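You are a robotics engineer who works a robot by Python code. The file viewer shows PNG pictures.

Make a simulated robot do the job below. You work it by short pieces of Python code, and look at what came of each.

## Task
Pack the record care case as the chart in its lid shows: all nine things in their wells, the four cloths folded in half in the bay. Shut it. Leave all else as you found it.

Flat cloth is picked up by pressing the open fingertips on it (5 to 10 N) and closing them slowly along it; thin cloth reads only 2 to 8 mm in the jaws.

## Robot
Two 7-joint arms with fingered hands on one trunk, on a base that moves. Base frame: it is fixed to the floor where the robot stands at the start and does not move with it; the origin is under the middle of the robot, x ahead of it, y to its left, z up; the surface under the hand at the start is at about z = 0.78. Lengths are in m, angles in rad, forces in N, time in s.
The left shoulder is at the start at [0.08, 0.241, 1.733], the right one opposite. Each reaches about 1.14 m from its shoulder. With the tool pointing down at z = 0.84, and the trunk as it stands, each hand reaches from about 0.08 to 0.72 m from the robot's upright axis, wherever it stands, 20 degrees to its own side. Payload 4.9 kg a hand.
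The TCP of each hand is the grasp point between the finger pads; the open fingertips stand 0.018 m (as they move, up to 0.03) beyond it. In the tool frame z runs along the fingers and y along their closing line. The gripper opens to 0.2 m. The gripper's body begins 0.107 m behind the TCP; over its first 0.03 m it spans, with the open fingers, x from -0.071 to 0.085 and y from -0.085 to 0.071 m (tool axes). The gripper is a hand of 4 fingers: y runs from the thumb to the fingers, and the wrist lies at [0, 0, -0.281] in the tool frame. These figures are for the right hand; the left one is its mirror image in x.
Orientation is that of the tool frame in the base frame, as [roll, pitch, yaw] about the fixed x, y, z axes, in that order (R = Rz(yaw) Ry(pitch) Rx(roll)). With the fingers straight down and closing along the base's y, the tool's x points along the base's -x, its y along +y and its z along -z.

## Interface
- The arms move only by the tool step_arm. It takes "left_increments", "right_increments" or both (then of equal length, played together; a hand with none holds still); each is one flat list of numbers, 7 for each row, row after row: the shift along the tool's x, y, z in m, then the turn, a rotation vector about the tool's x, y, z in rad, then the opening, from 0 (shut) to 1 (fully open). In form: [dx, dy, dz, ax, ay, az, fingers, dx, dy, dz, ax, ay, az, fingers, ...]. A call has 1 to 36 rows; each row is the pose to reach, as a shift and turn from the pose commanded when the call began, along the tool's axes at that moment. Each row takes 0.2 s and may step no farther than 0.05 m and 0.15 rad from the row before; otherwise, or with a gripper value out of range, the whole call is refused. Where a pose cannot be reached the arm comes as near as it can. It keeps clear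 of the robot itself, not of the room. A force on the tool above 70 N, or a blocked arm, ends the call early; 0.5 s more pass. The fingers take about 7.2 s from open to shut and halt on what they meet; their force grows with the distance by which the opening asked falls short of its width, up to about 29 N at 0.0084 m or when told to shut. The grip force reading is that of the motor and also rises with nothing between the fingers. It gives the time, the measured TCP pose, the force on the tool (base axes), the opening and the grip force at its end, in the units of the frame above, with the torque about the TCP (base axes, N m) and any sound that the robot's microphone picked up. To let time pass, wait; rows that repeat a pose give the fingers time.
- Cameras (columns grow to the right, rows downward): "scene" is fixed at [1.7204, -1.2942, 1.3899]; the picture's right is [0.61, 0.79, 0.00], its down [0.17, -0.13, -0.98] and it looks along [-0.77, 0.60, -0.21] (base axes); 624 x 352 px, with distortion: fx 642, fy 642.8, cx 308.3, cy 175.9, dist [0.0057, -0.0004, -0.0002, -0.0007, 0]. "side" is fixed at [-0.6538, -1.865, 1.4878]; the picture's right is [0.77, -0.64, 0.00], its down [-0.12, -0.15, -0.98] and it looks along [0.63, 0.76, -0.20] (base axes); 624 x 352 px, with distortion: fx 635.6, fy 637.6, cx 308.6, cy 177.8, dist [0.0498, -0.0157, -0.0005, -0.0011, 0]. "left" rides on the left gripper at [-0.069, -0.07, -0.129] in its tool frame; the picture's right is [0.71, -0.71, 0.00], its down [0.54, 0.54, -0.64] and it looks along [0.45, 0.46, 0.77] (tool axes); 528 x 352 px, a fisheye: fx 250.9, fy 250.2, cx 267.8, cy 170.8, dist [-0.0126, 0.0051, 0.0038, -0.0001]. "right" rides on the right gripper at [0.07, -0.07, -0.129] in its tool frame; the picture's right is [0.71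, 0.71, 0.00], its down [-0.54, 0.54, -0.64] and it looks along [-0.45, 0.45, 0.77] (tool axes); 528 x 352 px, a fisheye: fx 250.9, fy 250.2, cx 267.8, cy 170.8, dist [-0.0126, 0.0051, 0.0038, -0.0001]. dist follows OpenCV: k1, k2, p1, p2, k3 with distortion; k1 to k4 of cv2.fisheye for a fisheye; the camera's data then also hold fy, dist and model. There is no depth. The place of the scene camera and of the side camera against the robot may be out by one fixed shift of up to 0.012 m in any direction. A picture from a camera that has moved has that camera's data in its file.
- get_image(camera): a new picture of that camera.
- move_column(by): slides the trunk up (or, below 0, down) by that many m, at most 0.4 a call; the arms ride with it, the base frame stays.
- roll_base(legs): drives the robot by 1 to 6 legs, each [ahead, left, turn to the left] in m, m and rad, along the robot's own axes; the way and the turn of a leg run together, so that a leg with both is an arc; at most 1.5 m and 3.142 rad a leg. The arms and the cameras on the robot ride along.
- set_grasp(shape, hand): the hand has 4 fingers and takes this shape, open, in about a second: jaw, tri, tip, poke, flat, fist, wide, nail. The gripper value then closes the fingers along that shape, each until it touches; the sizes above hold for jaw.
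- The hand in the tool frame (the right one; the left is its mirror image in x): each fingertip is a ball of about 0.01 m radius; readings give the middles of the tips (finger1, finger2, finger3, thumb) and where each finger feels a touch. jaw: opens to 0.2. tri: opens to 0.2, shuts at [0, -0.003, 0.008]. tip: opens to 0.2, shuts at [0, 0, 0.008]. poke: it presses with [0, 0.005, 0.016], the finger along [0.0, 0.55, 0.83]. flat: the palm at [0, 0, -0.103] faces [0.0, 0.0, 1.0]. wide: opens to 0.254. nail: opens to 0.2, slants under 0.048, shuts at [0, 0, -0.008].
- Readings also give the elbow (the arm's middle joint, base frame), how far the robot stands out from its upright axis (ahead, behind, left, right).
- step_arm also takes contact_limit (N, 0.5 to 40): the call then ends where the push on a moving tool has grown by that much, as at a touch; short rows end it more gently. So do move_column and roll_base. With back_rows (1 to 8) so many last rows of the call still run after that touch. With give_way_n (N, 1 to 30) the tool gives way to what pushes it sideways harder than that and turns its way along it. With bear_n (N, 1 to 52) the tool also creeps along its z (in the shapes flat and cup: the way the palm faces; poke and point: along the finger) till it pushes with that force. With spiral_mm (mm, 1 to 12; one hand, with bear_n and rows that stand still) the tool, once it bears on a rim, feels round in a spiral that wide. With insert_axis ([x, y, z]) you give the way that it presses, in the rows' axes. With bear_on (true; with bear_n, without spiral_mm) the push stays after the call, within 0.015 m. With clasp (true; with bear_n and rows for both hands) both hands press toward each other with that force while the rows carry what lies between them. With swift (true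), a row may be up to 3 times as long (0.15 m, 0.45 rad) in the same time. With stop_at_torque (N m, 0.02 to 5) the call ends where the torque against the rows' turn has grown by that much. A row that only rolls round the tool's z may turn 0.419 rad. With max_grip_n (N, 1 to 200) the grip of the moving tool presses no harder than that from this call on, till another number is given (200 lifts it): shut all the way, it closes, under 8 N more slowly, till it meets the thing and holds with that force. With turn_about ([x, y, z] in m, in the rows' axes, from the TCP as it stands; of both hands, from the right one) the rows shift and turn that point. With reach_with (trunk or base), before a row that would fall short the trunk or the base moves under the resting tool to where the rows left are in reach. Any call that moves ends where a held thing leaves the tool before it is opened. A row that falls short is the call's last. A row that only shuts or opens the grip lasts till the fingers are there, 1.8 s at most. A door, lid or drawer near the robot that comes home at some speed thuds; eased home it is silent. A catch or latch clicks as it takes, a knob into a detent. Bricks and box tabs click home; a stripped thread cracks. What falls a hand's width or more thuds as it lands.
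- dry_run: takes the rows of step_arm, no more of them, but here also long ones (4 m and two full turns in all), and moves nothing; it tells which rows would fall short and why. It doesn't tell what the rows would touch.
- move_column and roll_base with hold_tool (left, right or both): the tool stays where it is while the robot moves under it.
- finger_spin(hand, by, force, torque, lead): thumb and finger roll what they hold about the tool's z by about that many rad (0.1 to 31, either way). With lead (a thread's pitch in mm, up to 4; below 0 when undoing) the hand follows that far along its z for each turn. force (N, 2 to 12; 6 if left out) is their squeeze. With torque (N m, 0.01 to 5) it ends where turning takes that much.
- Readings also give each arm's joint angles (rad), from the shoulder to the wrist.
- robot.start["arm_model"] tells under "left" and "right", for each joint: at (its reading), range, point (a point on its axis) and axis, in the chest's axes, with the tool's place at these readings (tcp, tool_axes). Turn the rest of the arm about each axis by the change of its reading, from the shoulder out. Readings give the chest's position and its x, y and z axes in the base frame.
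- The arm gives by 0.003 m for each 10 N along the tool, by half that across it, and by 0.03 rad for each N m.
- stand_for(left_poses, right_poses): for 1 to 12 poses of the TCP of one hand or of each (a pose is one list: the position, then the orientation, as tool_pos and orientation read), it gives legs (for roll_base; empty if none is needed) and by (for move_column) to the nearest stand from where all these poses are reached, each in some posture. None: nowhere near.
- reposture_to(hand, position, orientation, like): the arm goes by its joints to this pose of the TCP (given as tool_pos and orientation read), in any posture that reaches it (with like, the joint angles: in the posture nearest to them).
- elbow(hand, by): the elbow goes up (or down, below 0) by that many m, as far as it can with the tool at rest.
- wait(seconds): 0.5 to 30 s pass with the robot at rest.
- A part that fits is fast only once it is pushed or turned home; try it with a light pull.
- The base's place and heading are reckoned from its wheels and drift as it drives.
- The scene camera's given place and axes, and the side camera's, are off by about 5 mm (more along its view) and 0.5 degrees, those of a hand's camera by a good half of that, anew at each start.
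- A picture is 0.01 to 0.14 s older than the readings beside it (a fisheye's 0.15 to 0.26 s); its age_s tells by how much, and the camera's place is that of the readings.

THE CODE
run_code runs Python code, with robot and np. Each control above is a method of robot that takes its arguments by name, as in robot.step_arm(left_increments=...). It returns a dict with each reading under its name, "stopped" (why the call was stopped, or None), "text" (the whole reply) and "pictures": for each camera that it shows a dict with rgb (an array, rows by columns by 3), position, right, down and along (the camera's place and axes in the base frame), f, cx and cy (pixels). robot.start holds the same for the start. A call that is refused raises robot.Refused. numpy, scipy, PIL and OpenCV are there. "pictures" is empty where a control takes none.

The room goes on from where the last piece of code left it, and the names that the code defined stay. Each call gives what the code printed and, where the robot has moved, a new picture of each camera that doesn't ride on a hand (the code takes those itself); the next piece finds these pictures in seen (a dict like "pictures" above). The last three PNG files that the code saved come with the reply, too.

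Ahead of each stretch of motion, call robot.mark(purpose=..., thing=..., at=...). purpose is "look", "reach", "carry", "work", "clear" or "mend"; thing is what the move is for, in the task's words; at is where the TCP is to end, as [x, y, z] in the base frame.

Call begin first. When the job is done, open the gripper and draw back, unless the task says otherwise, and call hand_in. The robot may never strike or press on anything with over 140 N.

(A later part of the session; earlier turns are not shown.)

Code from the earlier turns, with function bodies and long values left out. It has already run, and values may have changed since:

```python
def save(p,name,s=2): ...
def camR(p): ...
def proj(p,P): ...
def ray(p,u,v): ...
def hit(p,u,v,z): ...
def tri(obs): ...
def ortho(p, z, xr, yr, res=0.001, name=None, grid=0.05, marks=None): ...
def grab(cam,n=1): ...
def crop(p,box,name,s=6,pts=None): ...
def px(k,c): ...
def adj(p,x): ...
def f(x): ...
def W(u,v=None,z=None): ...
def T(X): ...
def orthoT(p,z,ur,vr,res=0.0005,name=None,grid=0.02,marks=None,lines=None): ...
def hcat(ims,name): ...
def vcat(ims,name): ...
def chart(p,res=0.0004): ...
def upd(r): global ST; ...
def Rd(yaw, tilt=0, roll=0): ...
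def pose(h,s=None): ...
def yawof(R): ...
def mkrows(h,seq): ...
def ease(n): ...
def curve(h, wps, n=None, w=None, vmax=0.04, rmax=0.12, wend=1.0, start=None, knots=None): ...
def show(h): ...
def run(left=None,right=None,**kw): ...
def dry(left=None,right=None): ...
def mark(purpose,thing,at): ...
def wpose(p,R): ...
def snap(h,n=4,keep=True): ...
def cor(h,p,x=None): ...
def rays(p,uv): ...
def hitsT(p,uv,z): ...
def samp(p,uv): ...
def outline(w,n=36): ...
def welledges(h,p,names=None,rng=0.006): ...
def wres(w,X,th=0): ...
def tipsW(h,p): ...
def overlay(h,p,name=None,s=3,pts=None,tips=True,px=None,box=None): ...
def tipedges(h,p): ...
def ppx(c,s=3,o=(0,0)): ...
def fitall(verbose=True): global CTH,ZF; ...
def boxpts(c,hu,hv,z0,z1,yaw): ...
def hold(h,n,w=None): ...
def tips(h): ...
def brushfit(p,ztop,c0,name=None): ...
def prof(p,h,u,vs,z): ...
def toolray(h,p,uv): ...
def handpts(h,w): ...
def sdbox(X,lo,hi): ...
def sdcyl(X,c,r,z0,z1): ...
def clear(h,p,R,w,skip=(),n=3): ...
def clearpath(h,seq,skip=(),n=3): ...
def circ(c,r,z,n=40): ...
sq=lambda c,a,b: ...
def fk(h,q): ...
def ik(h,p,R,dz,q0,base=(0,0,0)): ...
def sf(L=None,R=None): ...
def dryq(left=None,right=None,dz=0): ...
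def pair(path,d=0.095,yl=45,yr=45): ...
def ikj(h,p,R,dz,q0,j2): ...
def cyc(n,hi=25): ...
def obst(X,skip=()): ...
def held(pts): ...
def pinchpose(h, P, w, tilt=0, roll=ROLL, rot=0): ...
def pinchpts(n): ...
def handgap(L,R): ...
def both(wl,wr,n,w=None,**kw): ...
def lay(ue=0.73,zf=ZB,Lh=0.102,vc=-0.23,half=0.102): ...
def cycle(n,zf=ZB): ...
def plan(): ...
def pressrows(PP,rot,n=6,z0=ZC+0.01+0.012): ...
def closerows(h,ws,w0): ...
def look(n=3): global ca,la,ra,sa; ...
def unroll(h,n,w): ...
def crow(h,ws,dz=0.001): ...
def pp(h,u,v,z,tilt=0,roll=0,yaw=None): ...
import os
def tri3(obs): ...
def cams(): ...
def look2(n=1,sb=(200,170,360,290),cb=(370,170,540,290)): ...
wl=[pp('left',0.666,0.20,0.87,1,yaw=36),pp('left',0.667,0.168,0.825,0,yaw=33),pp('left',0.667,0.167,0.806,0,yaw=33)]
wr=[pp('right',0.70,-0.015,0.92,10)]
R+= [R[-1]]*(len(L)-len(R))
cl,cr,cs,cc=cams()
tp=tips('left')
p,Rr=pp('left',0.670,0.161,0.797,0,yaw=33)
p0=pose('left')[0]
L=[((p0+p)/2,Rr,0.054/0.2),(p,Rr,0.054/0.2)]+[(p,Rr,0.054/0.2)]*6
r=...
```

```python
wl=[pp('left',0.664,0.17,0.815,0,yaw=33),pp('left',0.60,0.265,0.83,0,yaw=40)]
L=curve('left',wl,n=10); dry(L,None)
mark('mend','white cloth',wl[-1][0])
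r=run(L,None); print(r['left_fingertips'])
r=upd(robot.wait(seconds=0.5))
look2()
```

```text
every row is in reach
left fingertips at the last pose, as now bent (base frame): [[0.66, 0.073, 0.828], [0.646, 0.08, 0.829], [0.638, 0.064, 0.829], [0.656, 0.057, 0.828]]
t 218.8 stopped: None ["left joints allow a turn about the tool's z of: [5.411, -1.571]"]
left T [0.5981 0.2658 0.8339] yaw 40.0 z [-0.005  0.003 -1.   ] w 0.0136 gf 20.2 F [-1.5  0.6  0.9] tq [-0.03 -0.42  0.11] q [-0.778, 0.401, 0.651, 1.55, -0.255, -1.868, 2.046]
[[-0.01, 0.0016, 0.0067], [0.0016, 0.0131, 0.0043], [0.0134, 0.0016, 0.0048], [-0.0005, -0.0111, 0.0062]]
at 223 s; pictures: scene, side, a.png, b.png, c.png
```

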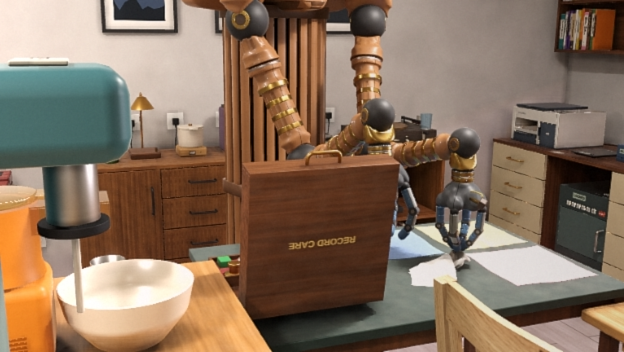

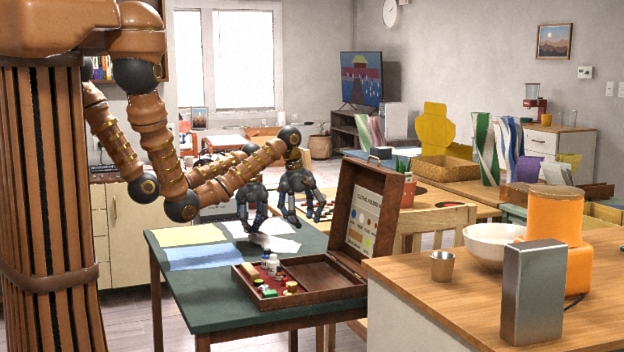

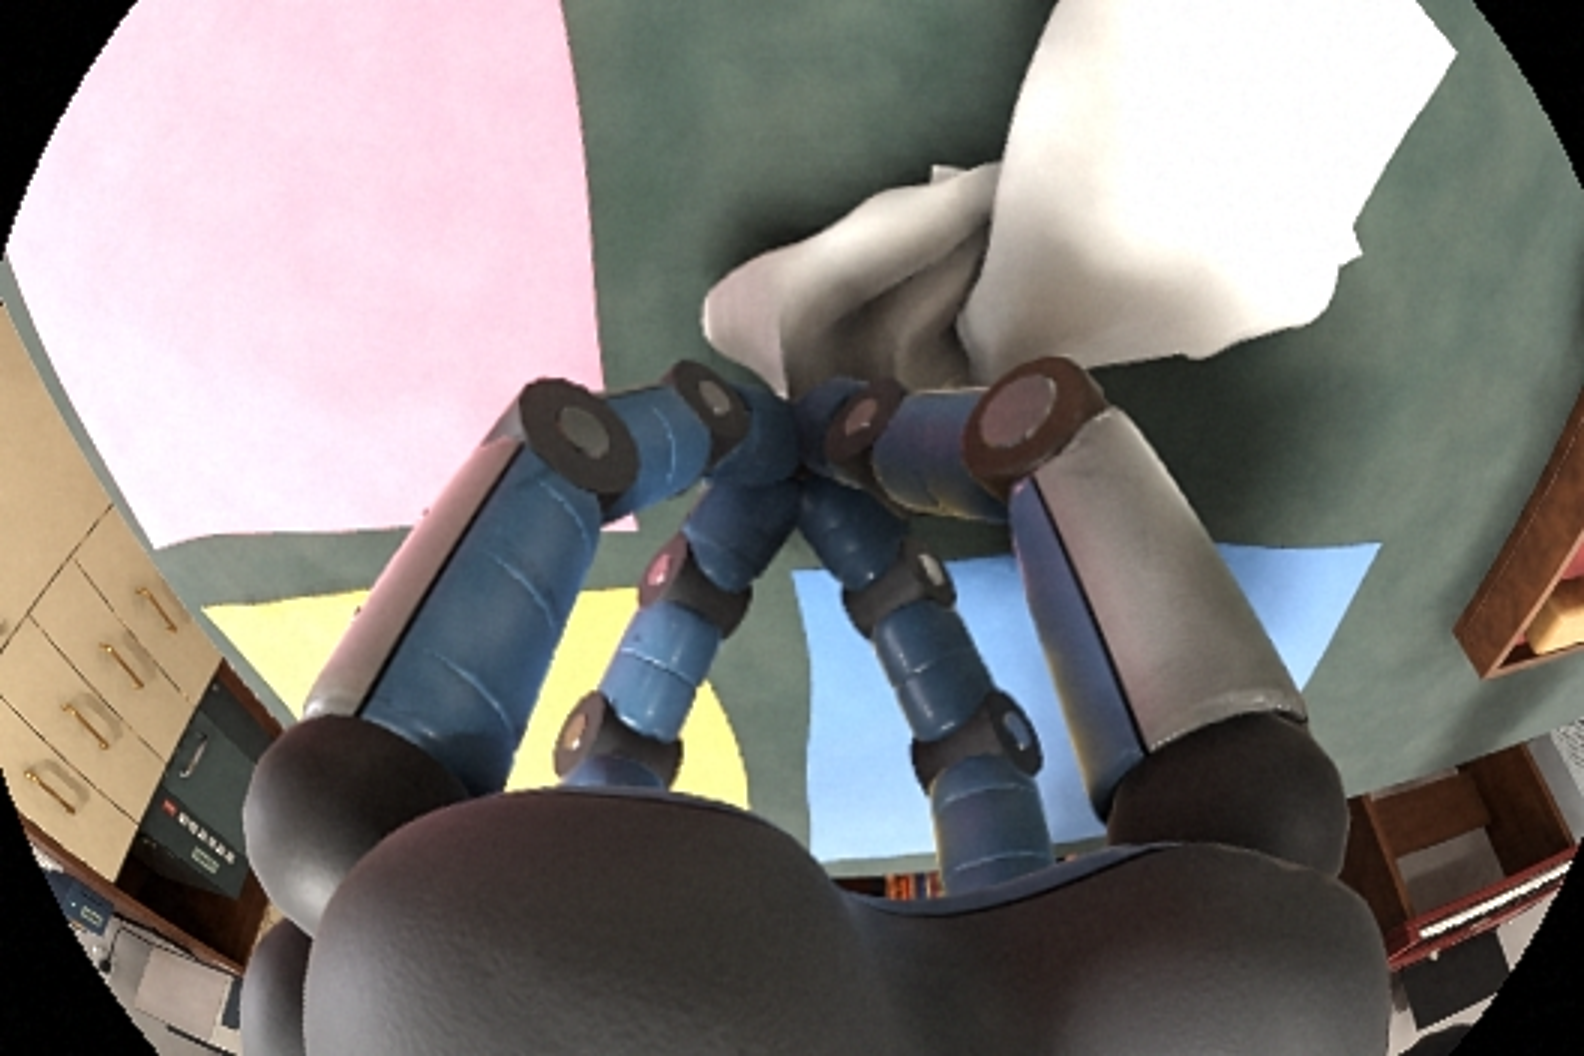

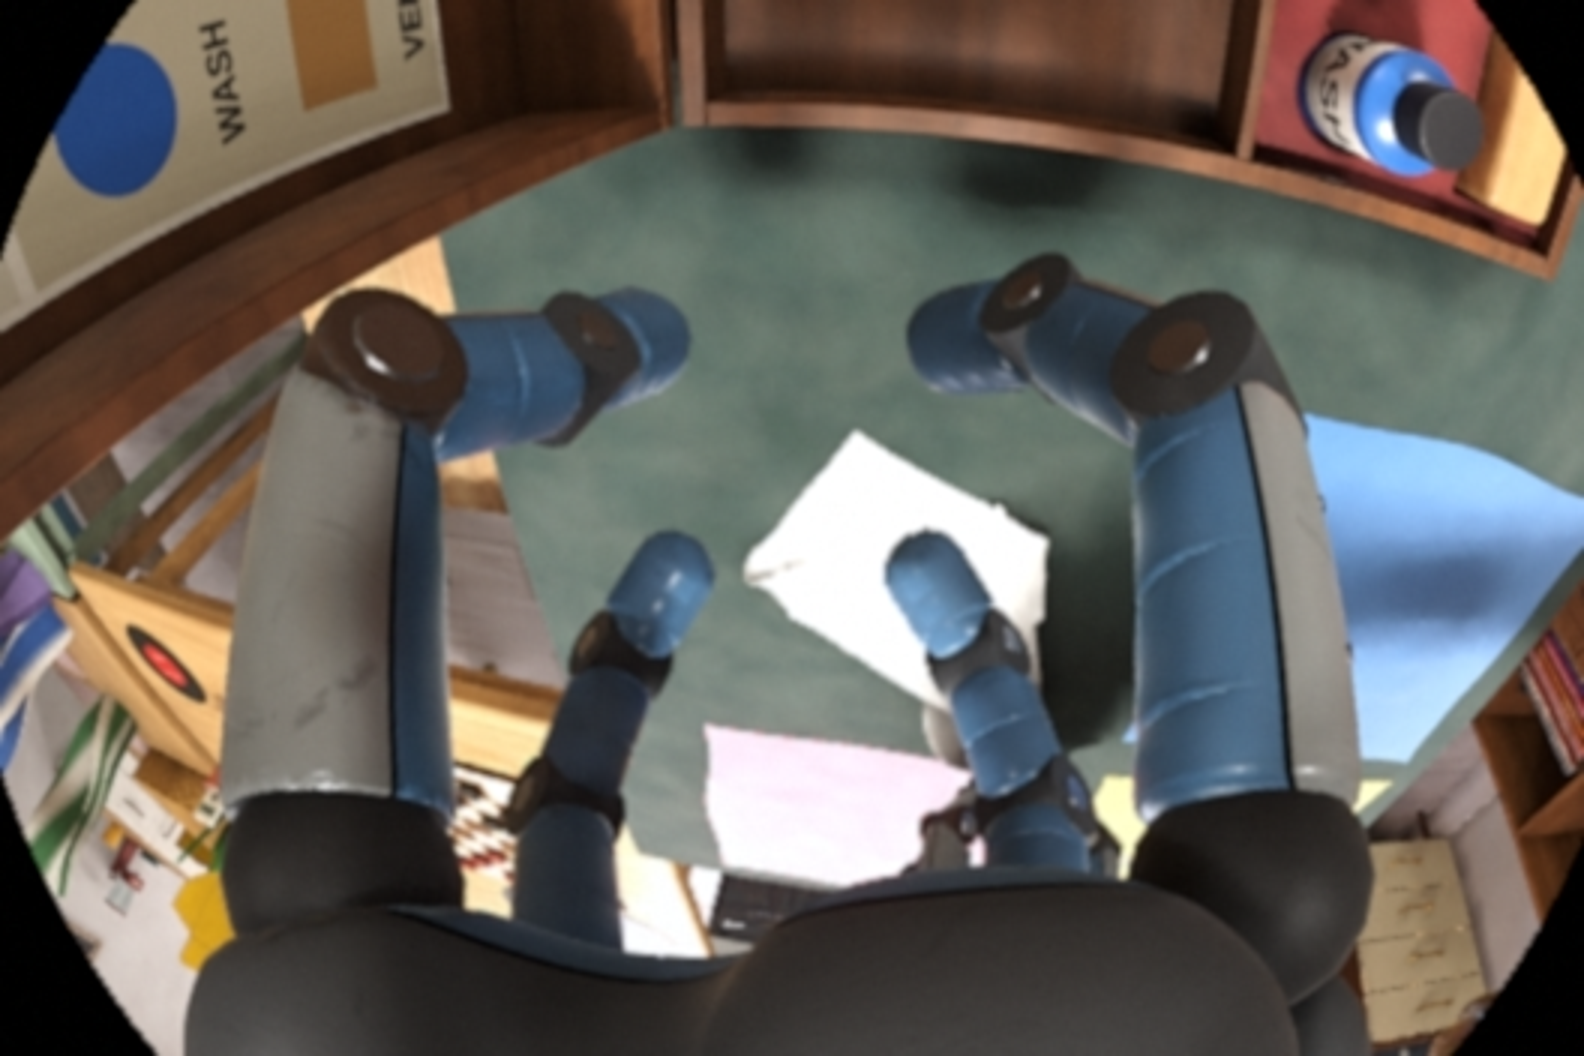

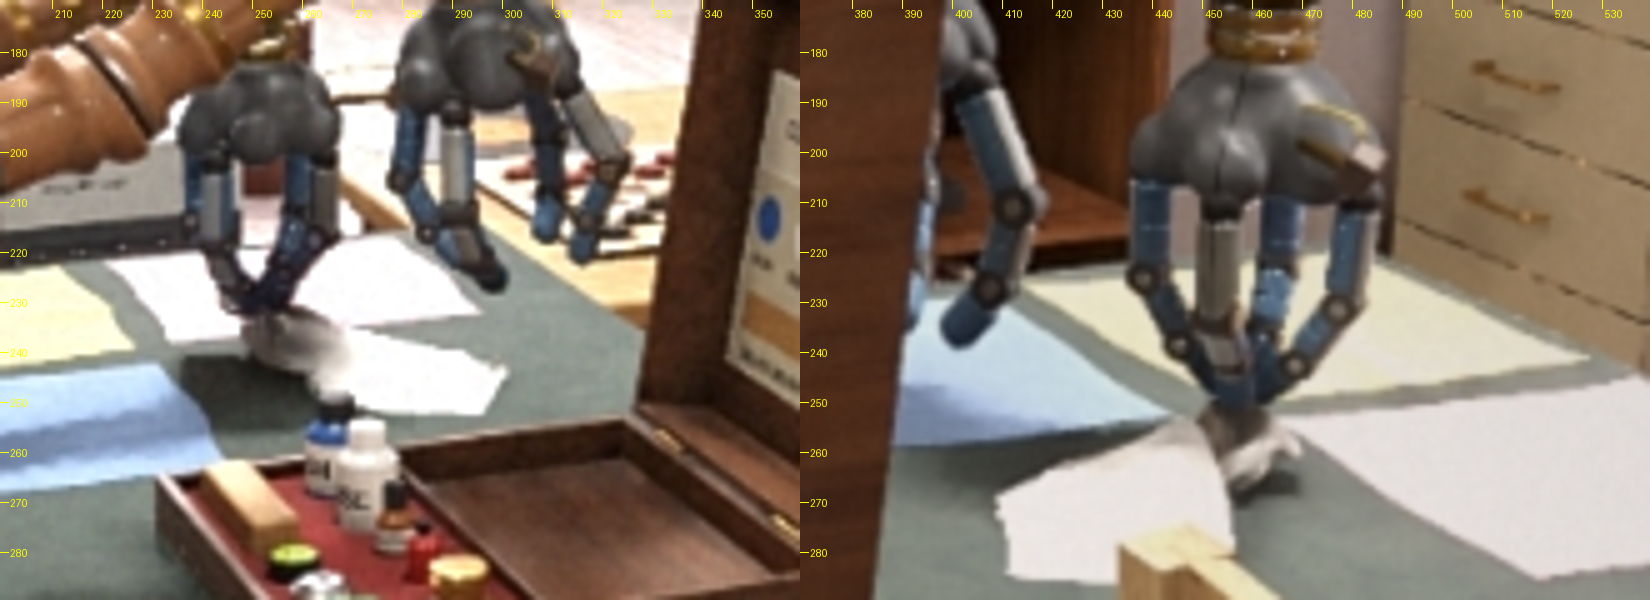

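```python
cl,cr,cs,cc=cams()
hcat([orthoT(cl,0.787,(0.52,0.80),(0.02,0.34),0.0004),orthoT(cr,0.787,(0.52,0.80),(0.02,0.34),0.0004)],'a.png')
def enh(p,lo=170,hi=255):
    q=dict(p); q['rgb']=np.clip((p['rgb'].astype(float)-lo)*255/(hi-lo),0,255); return q
la3=snap('left',3,keep=False); ra3=snap('right',3,keep=False)
hcat([crop(enh(la3,200),(300,0,500,140),None,5),crop(enh(ra3,200),(240,135,360,255),None,5)],'b.png')
hcat([crop(sa,(240,220,310,260),None,11),crop(ca,(400,240,480,295),None,10)],'c.png')
```

```text
at 230 s; pictures: a.png, b.png, c.png
```

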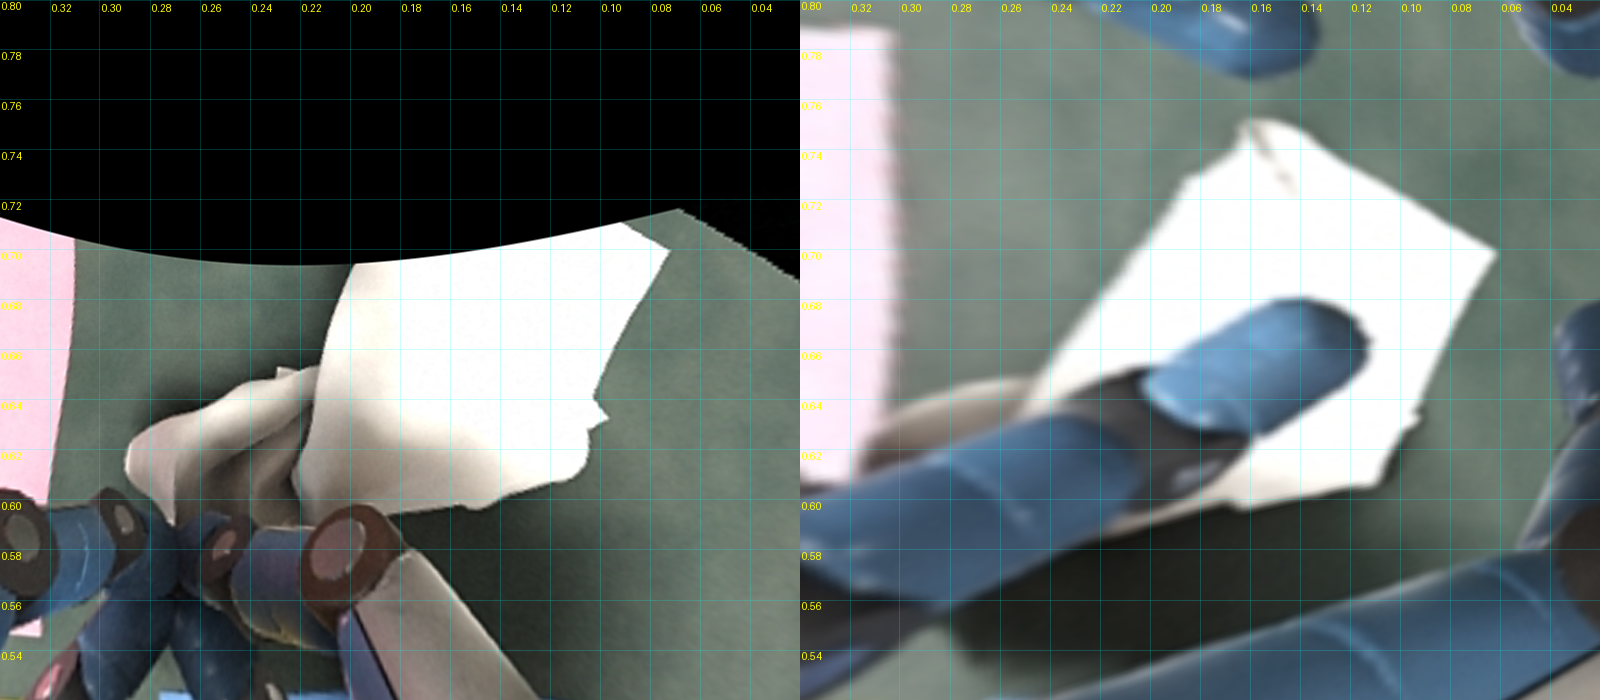

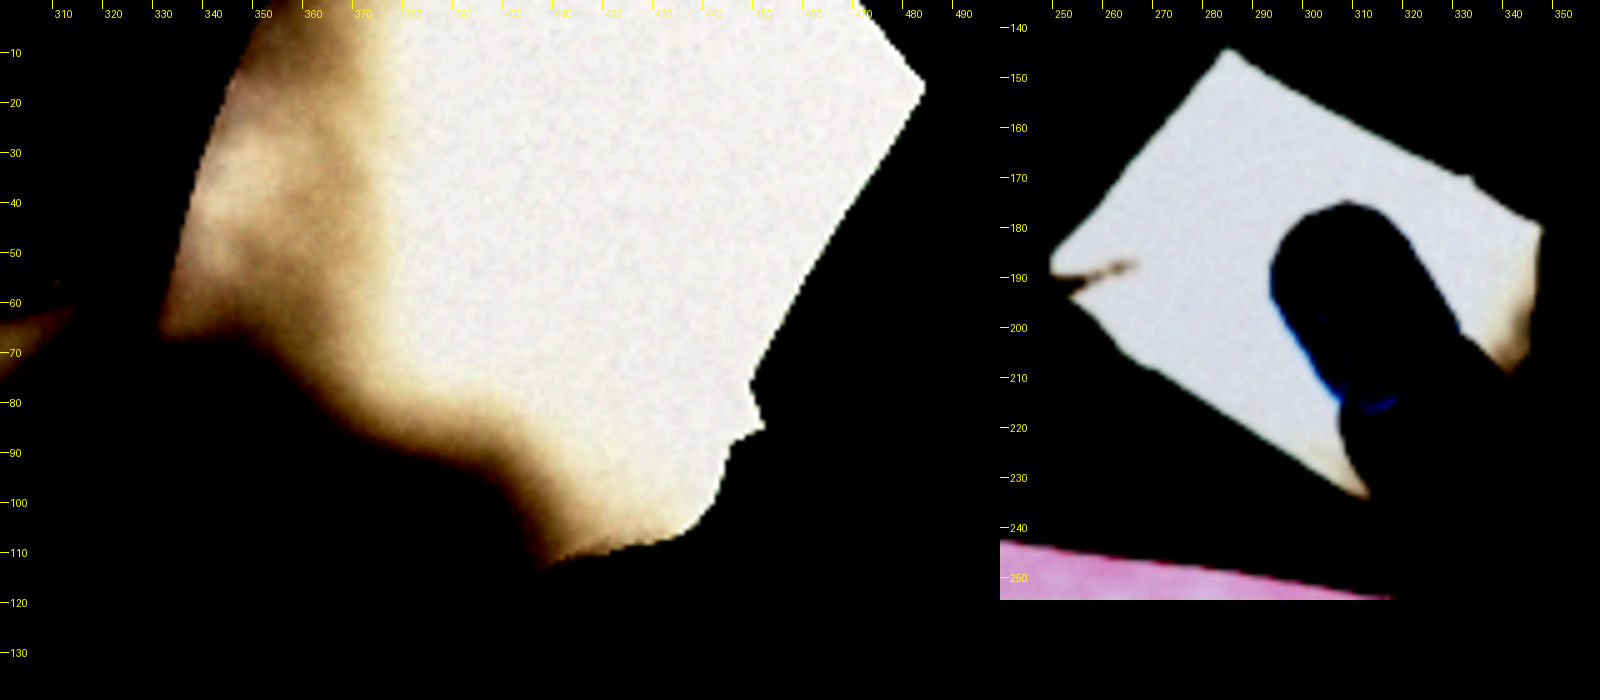

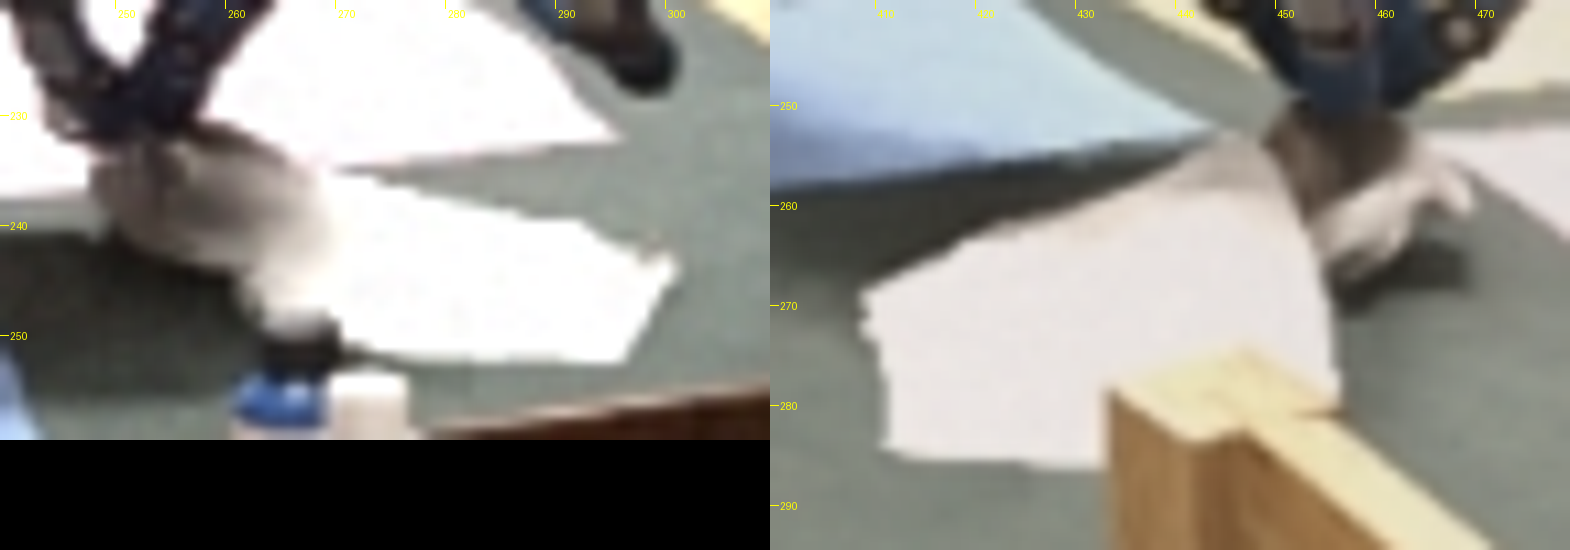

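```python
def cyc_C(dz,yl=45,yr=45):
    Ls=[pp('left',0.60,0.25,0.80,0,yaw=yl),pp('left',0.64,0.22,1.07,35,yaw=yl),pp('left',0.60,-0.14,1.07,35,yaw=yl),pp('left',0.60,-0.14,1.0,28,yaw=yl),pp('left',0.70,-0.14,0.90,25,yaw=yl),pp('left',0.63,-0.14,0.81,3,yaw=yl)]
    Rs=[pp('right',0.60,0.07,0.80,0,yaw=yr),pp('right',0.64,0.04,1.07,35,yaw=yr),pp('right',0.60,-0.32,1.07,35,yaw=yr),pp('right',0.60,-0.32,1.0,28,yaw=yr),pp('right',0.70,-0.32,0.90,25,yaw=yr),pp('right',0.63,-0.32,0.81,3,yaw=yr)]
    return dryq(Ls,Rs,dz)
for dz in (0,0.05,0.1,0.15):
    print(dz,cyc_C(dz))
    print('   far',dryq([pp('left',0.72,0.25,0.79),pp('left',0.72,0.52,0.79),pp('left',0.60,0.52,0.79)],[pp('right',0.72,0.07,0.79),pp('right',0.72,0.35,0.79),pp('right',0.60,0.35,0.79)],dz))
```

```text
0 left hand would fall short: row 3 (row 3: the arm would meet the other arm; short by 0.023 m and 0.0 rad; the last pose is in reach with the trunk moved by -0.2 m; with reach_with the robot looks for a place from which the rows are in reach) | right hand would fall short: row 3 (row 3: joint 4 at its end (1 is at the shoulder); short by 0.155 m and 0.0 rad; another posture of the arm reaches the last pose; with reach_with the robot looks for a place from which the rows are in reach)
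   far right hand would fall short: row 2 (row 2: the arm is stretched; short by 0.007 m and 0.0 rad; the last pose is in reach with the trunk moved by -0.35 m; with reach_with the robot looks for a place from which the rows are in reach)
0.05 every row is in reach
   far right hand would fall short: row 2 (row 2: the arm is stretched; short by 0.043 m and 0.0 rad; the last pose is in reach with the trunk moved by -0.4 m; with reach_with the robot looks for a place from which the rows are in reach)
0.1 every row is in reach
   far left hand would fall short: row 2 (row 2: the arm is stretched; short by 0.1 m and 0.0 rad; another posture of the arm reaches the last pose; with reach_with the robot looks for a place from which the rows are in reach) | right hand would fall short: row 2, 3 (row 2: the arm is stretched; short by 0.087 m and 0.0 rad; the last pose is in reach with the trunk moved by -0.45 m; with reach_with the robot looks for a place from which the rows are in reach)
0.15 left hand would fall short: row 6 (row 6: the arm is stretched; short by 0.013 m and 0.035 rad; the last pose is in reach with the trunk moved by -0.35 m; with reach_with the robot looks for a place from which the rows are in reach)
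   far left hand would fall short: row 1, 2, 3 (row 1: the arm is stretched; short by 0.013 m and 0.0 rad; another posture of the arm reaches the last pose; with reach_with the robot looks for a place from which the rows are in reach) | right hand would fall short: row 2, 3 (row 2: the arm would meet the other arm; short by 0.152 m and 0.0 rad; no clear posture reaches the last pose from here; it does with the base 0.071 m ahead and -0.071 to the left and the trunk moved by -0.15; with reach_with the robot looks for a place from which the rows are in reach)
at 231 s; pictures: scene, side
```

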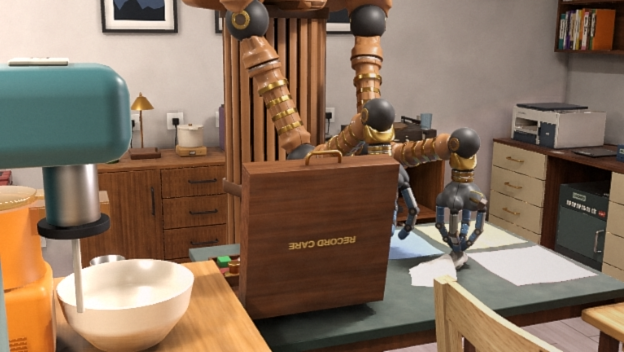

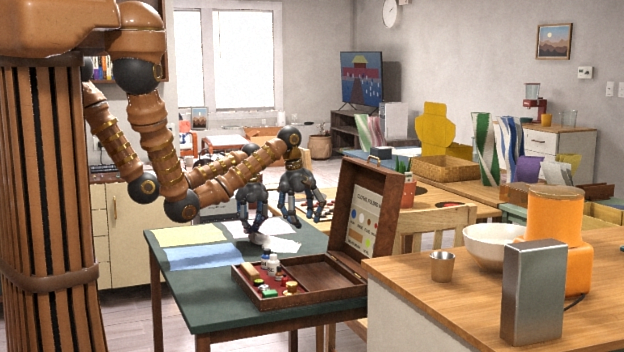

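```python
wl=[pp('left',0.615,0.255,0.90,12,yaw=42),pp('left',0.66,0.24,1.0,32,yaw=45)]
L=curve('left',wl,n=11); dry(L,None); print(handgap(L,hold('right',len(L))))
mark('mend','white cloth',wl[-1][0])
r=run(L,None); print(r['left_fingertips'])
r=upd(robot.wait(seconds=0.5))
look2(sb=(200,150,360,290),cb=(370,150,540,300))
```

```text
every row is in reach
left fingertips at the last pose, as now bent (base frame): [[0.708, 0.031, 1.005], [0.696, 0.035, 1.0], [0.69, 0.02, 0.997], [0.705, 0.015, 1.006]]
(0.1398, 10)
t 233.7 stopped: None ["left joints allow a turn about the tool's z of: [5.411, -1.222]"]
left T [0.6556 0.2399 1.0072] yaw 49.7 z [ 0.529 -0.002 -0.849] w 0.0136 gf 19.7 F [ 2.3 -1.6  0.4] tq [0.29 0.62 0.09] q [-0.892, 0.323, 0.646, 2.002, -0.14, -1.695, 2.199]
[[-0.01, 0.0016, 0.0067], [-0.0014, 0.0114, 0.0023], [0.0134, 0.0016, 0.0048], [-0.0005, -0.0111, 0.0062]]
at 238 s; pictures: scene, side, a.png, b.png, c.png
```

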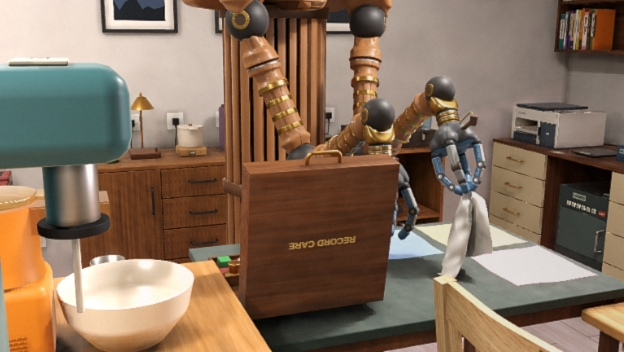

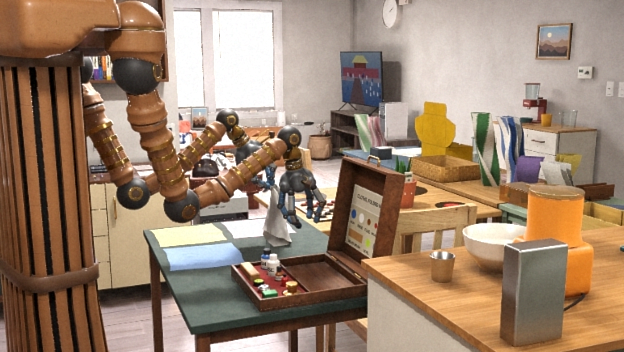

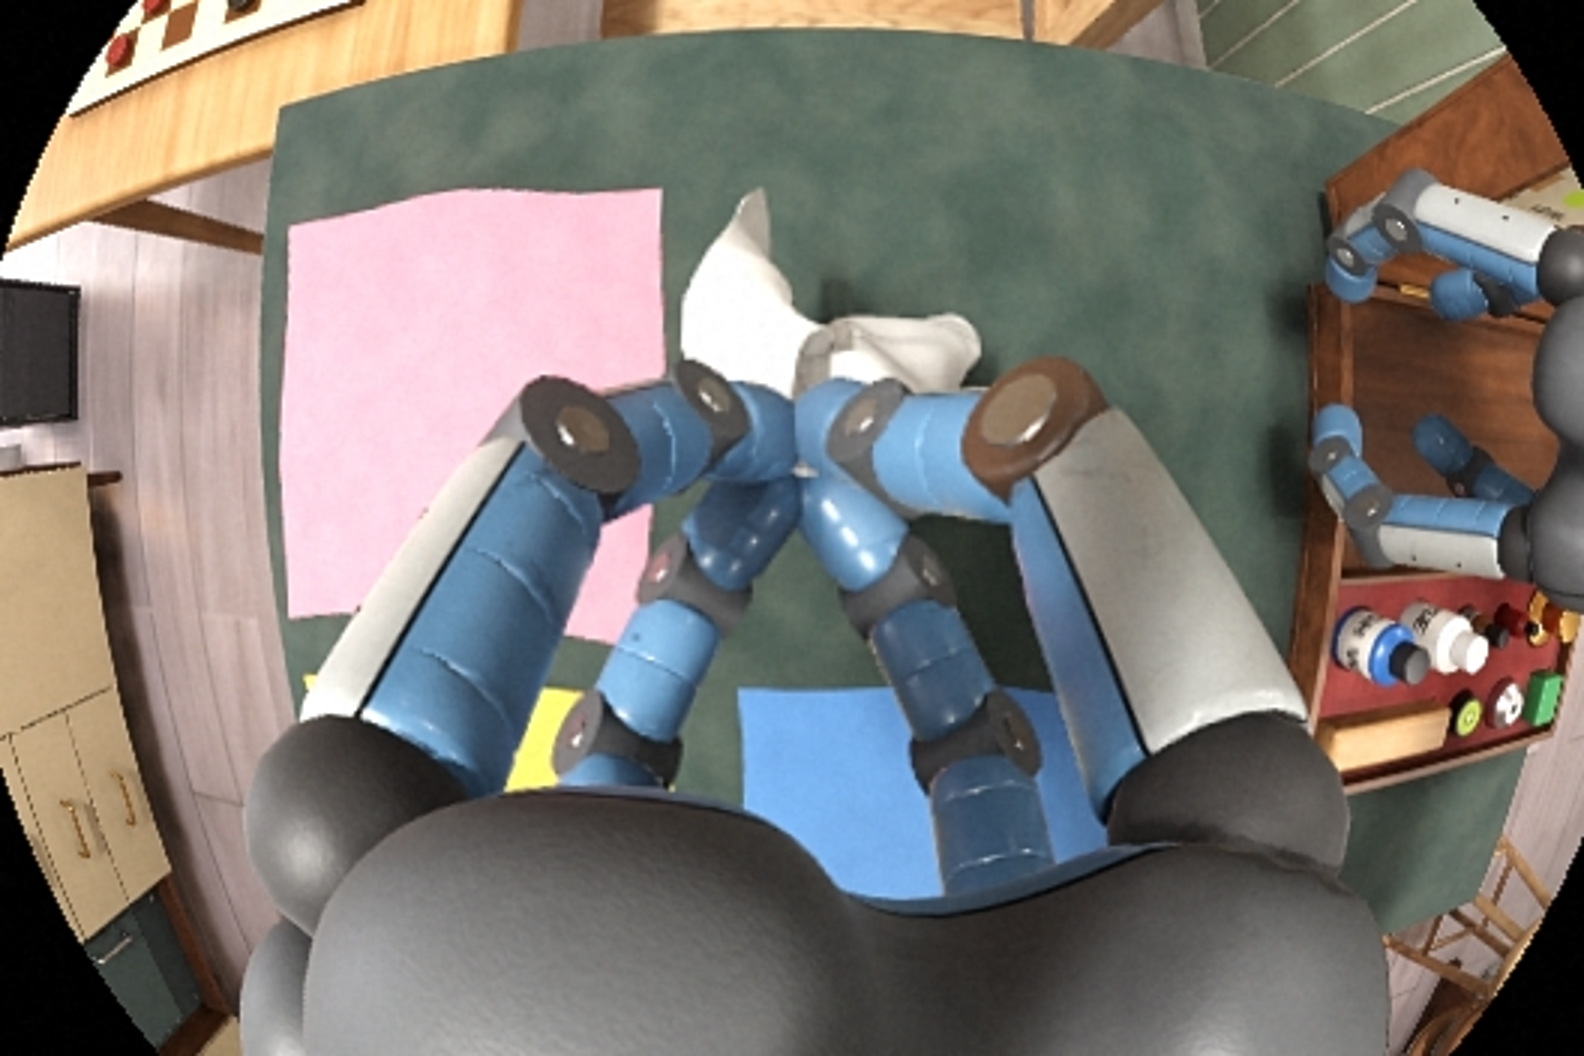

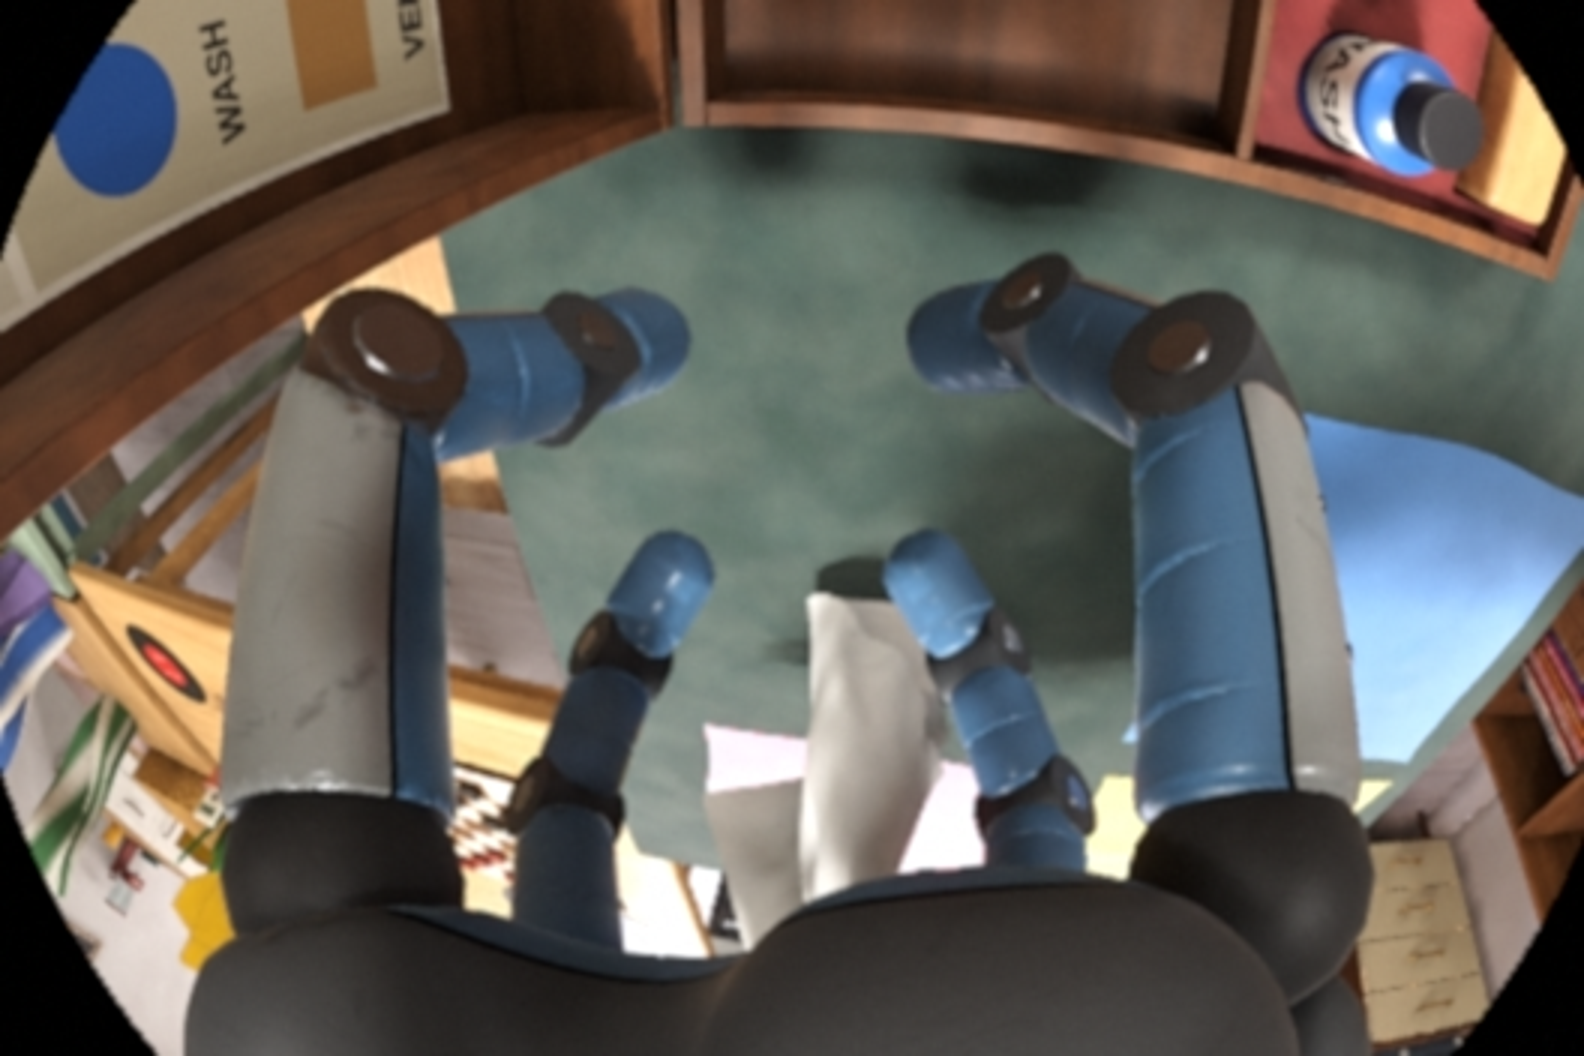

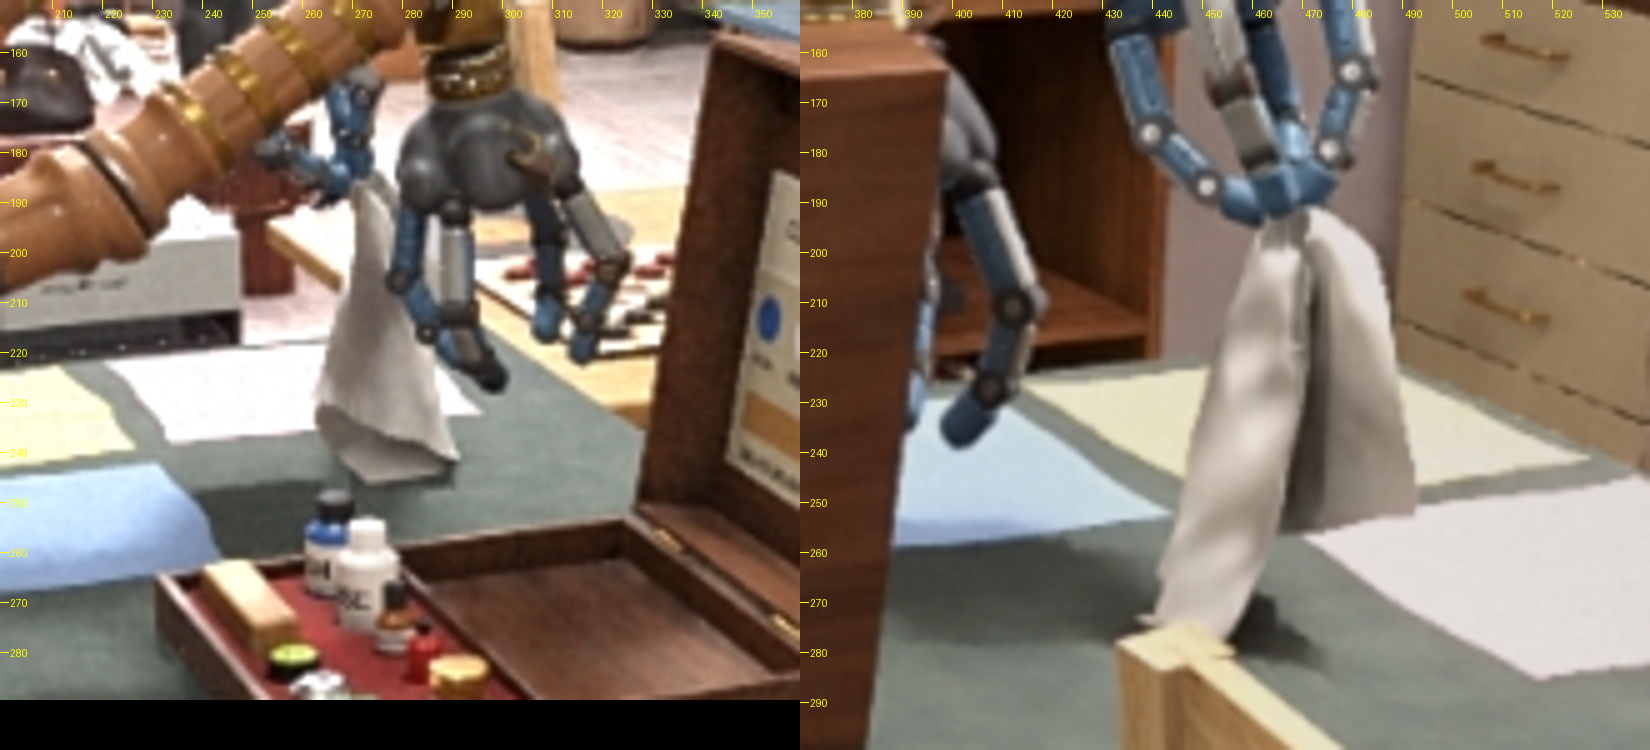

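```python
cl,cr,cs,cc=cams()
P=pose('left')[0]+pose('left')[1]@[0,0,0.008]; print(P)
X,e=tri3([(cl,ppx((762,187))),(cr,ppx((706,793))),(cc,(492.3,252.5))]); print('FL',X,e,np.linalg.norm(X-P))
X,e=tri3([(cr,ppx((810,595))),(cs,(290.5,241.5))]); print('c2',X,e,np.linalg.norm(X-P))
crop(la,(215,50,340,170),'a.png',9)
crop(ra,(225,175,345,320),'b.png',7)
hcat([crop(sa,(250,175,305,255),None,12),crop(ca,(425,180,505,290),None,9)],'c.png')
```

```text
[0.6600025  0.24018773 1.00051153]
FL [0.7679 0.2628 0.8578] [0.0061, 0.0038, 0.0062] 0.18033237923777465
c2 [0.7163 0.1652 0.7884] [0.0018, 0.0018] 0.2319134971939808
at 238 s; pictures: a.png, b.png, c.png
```

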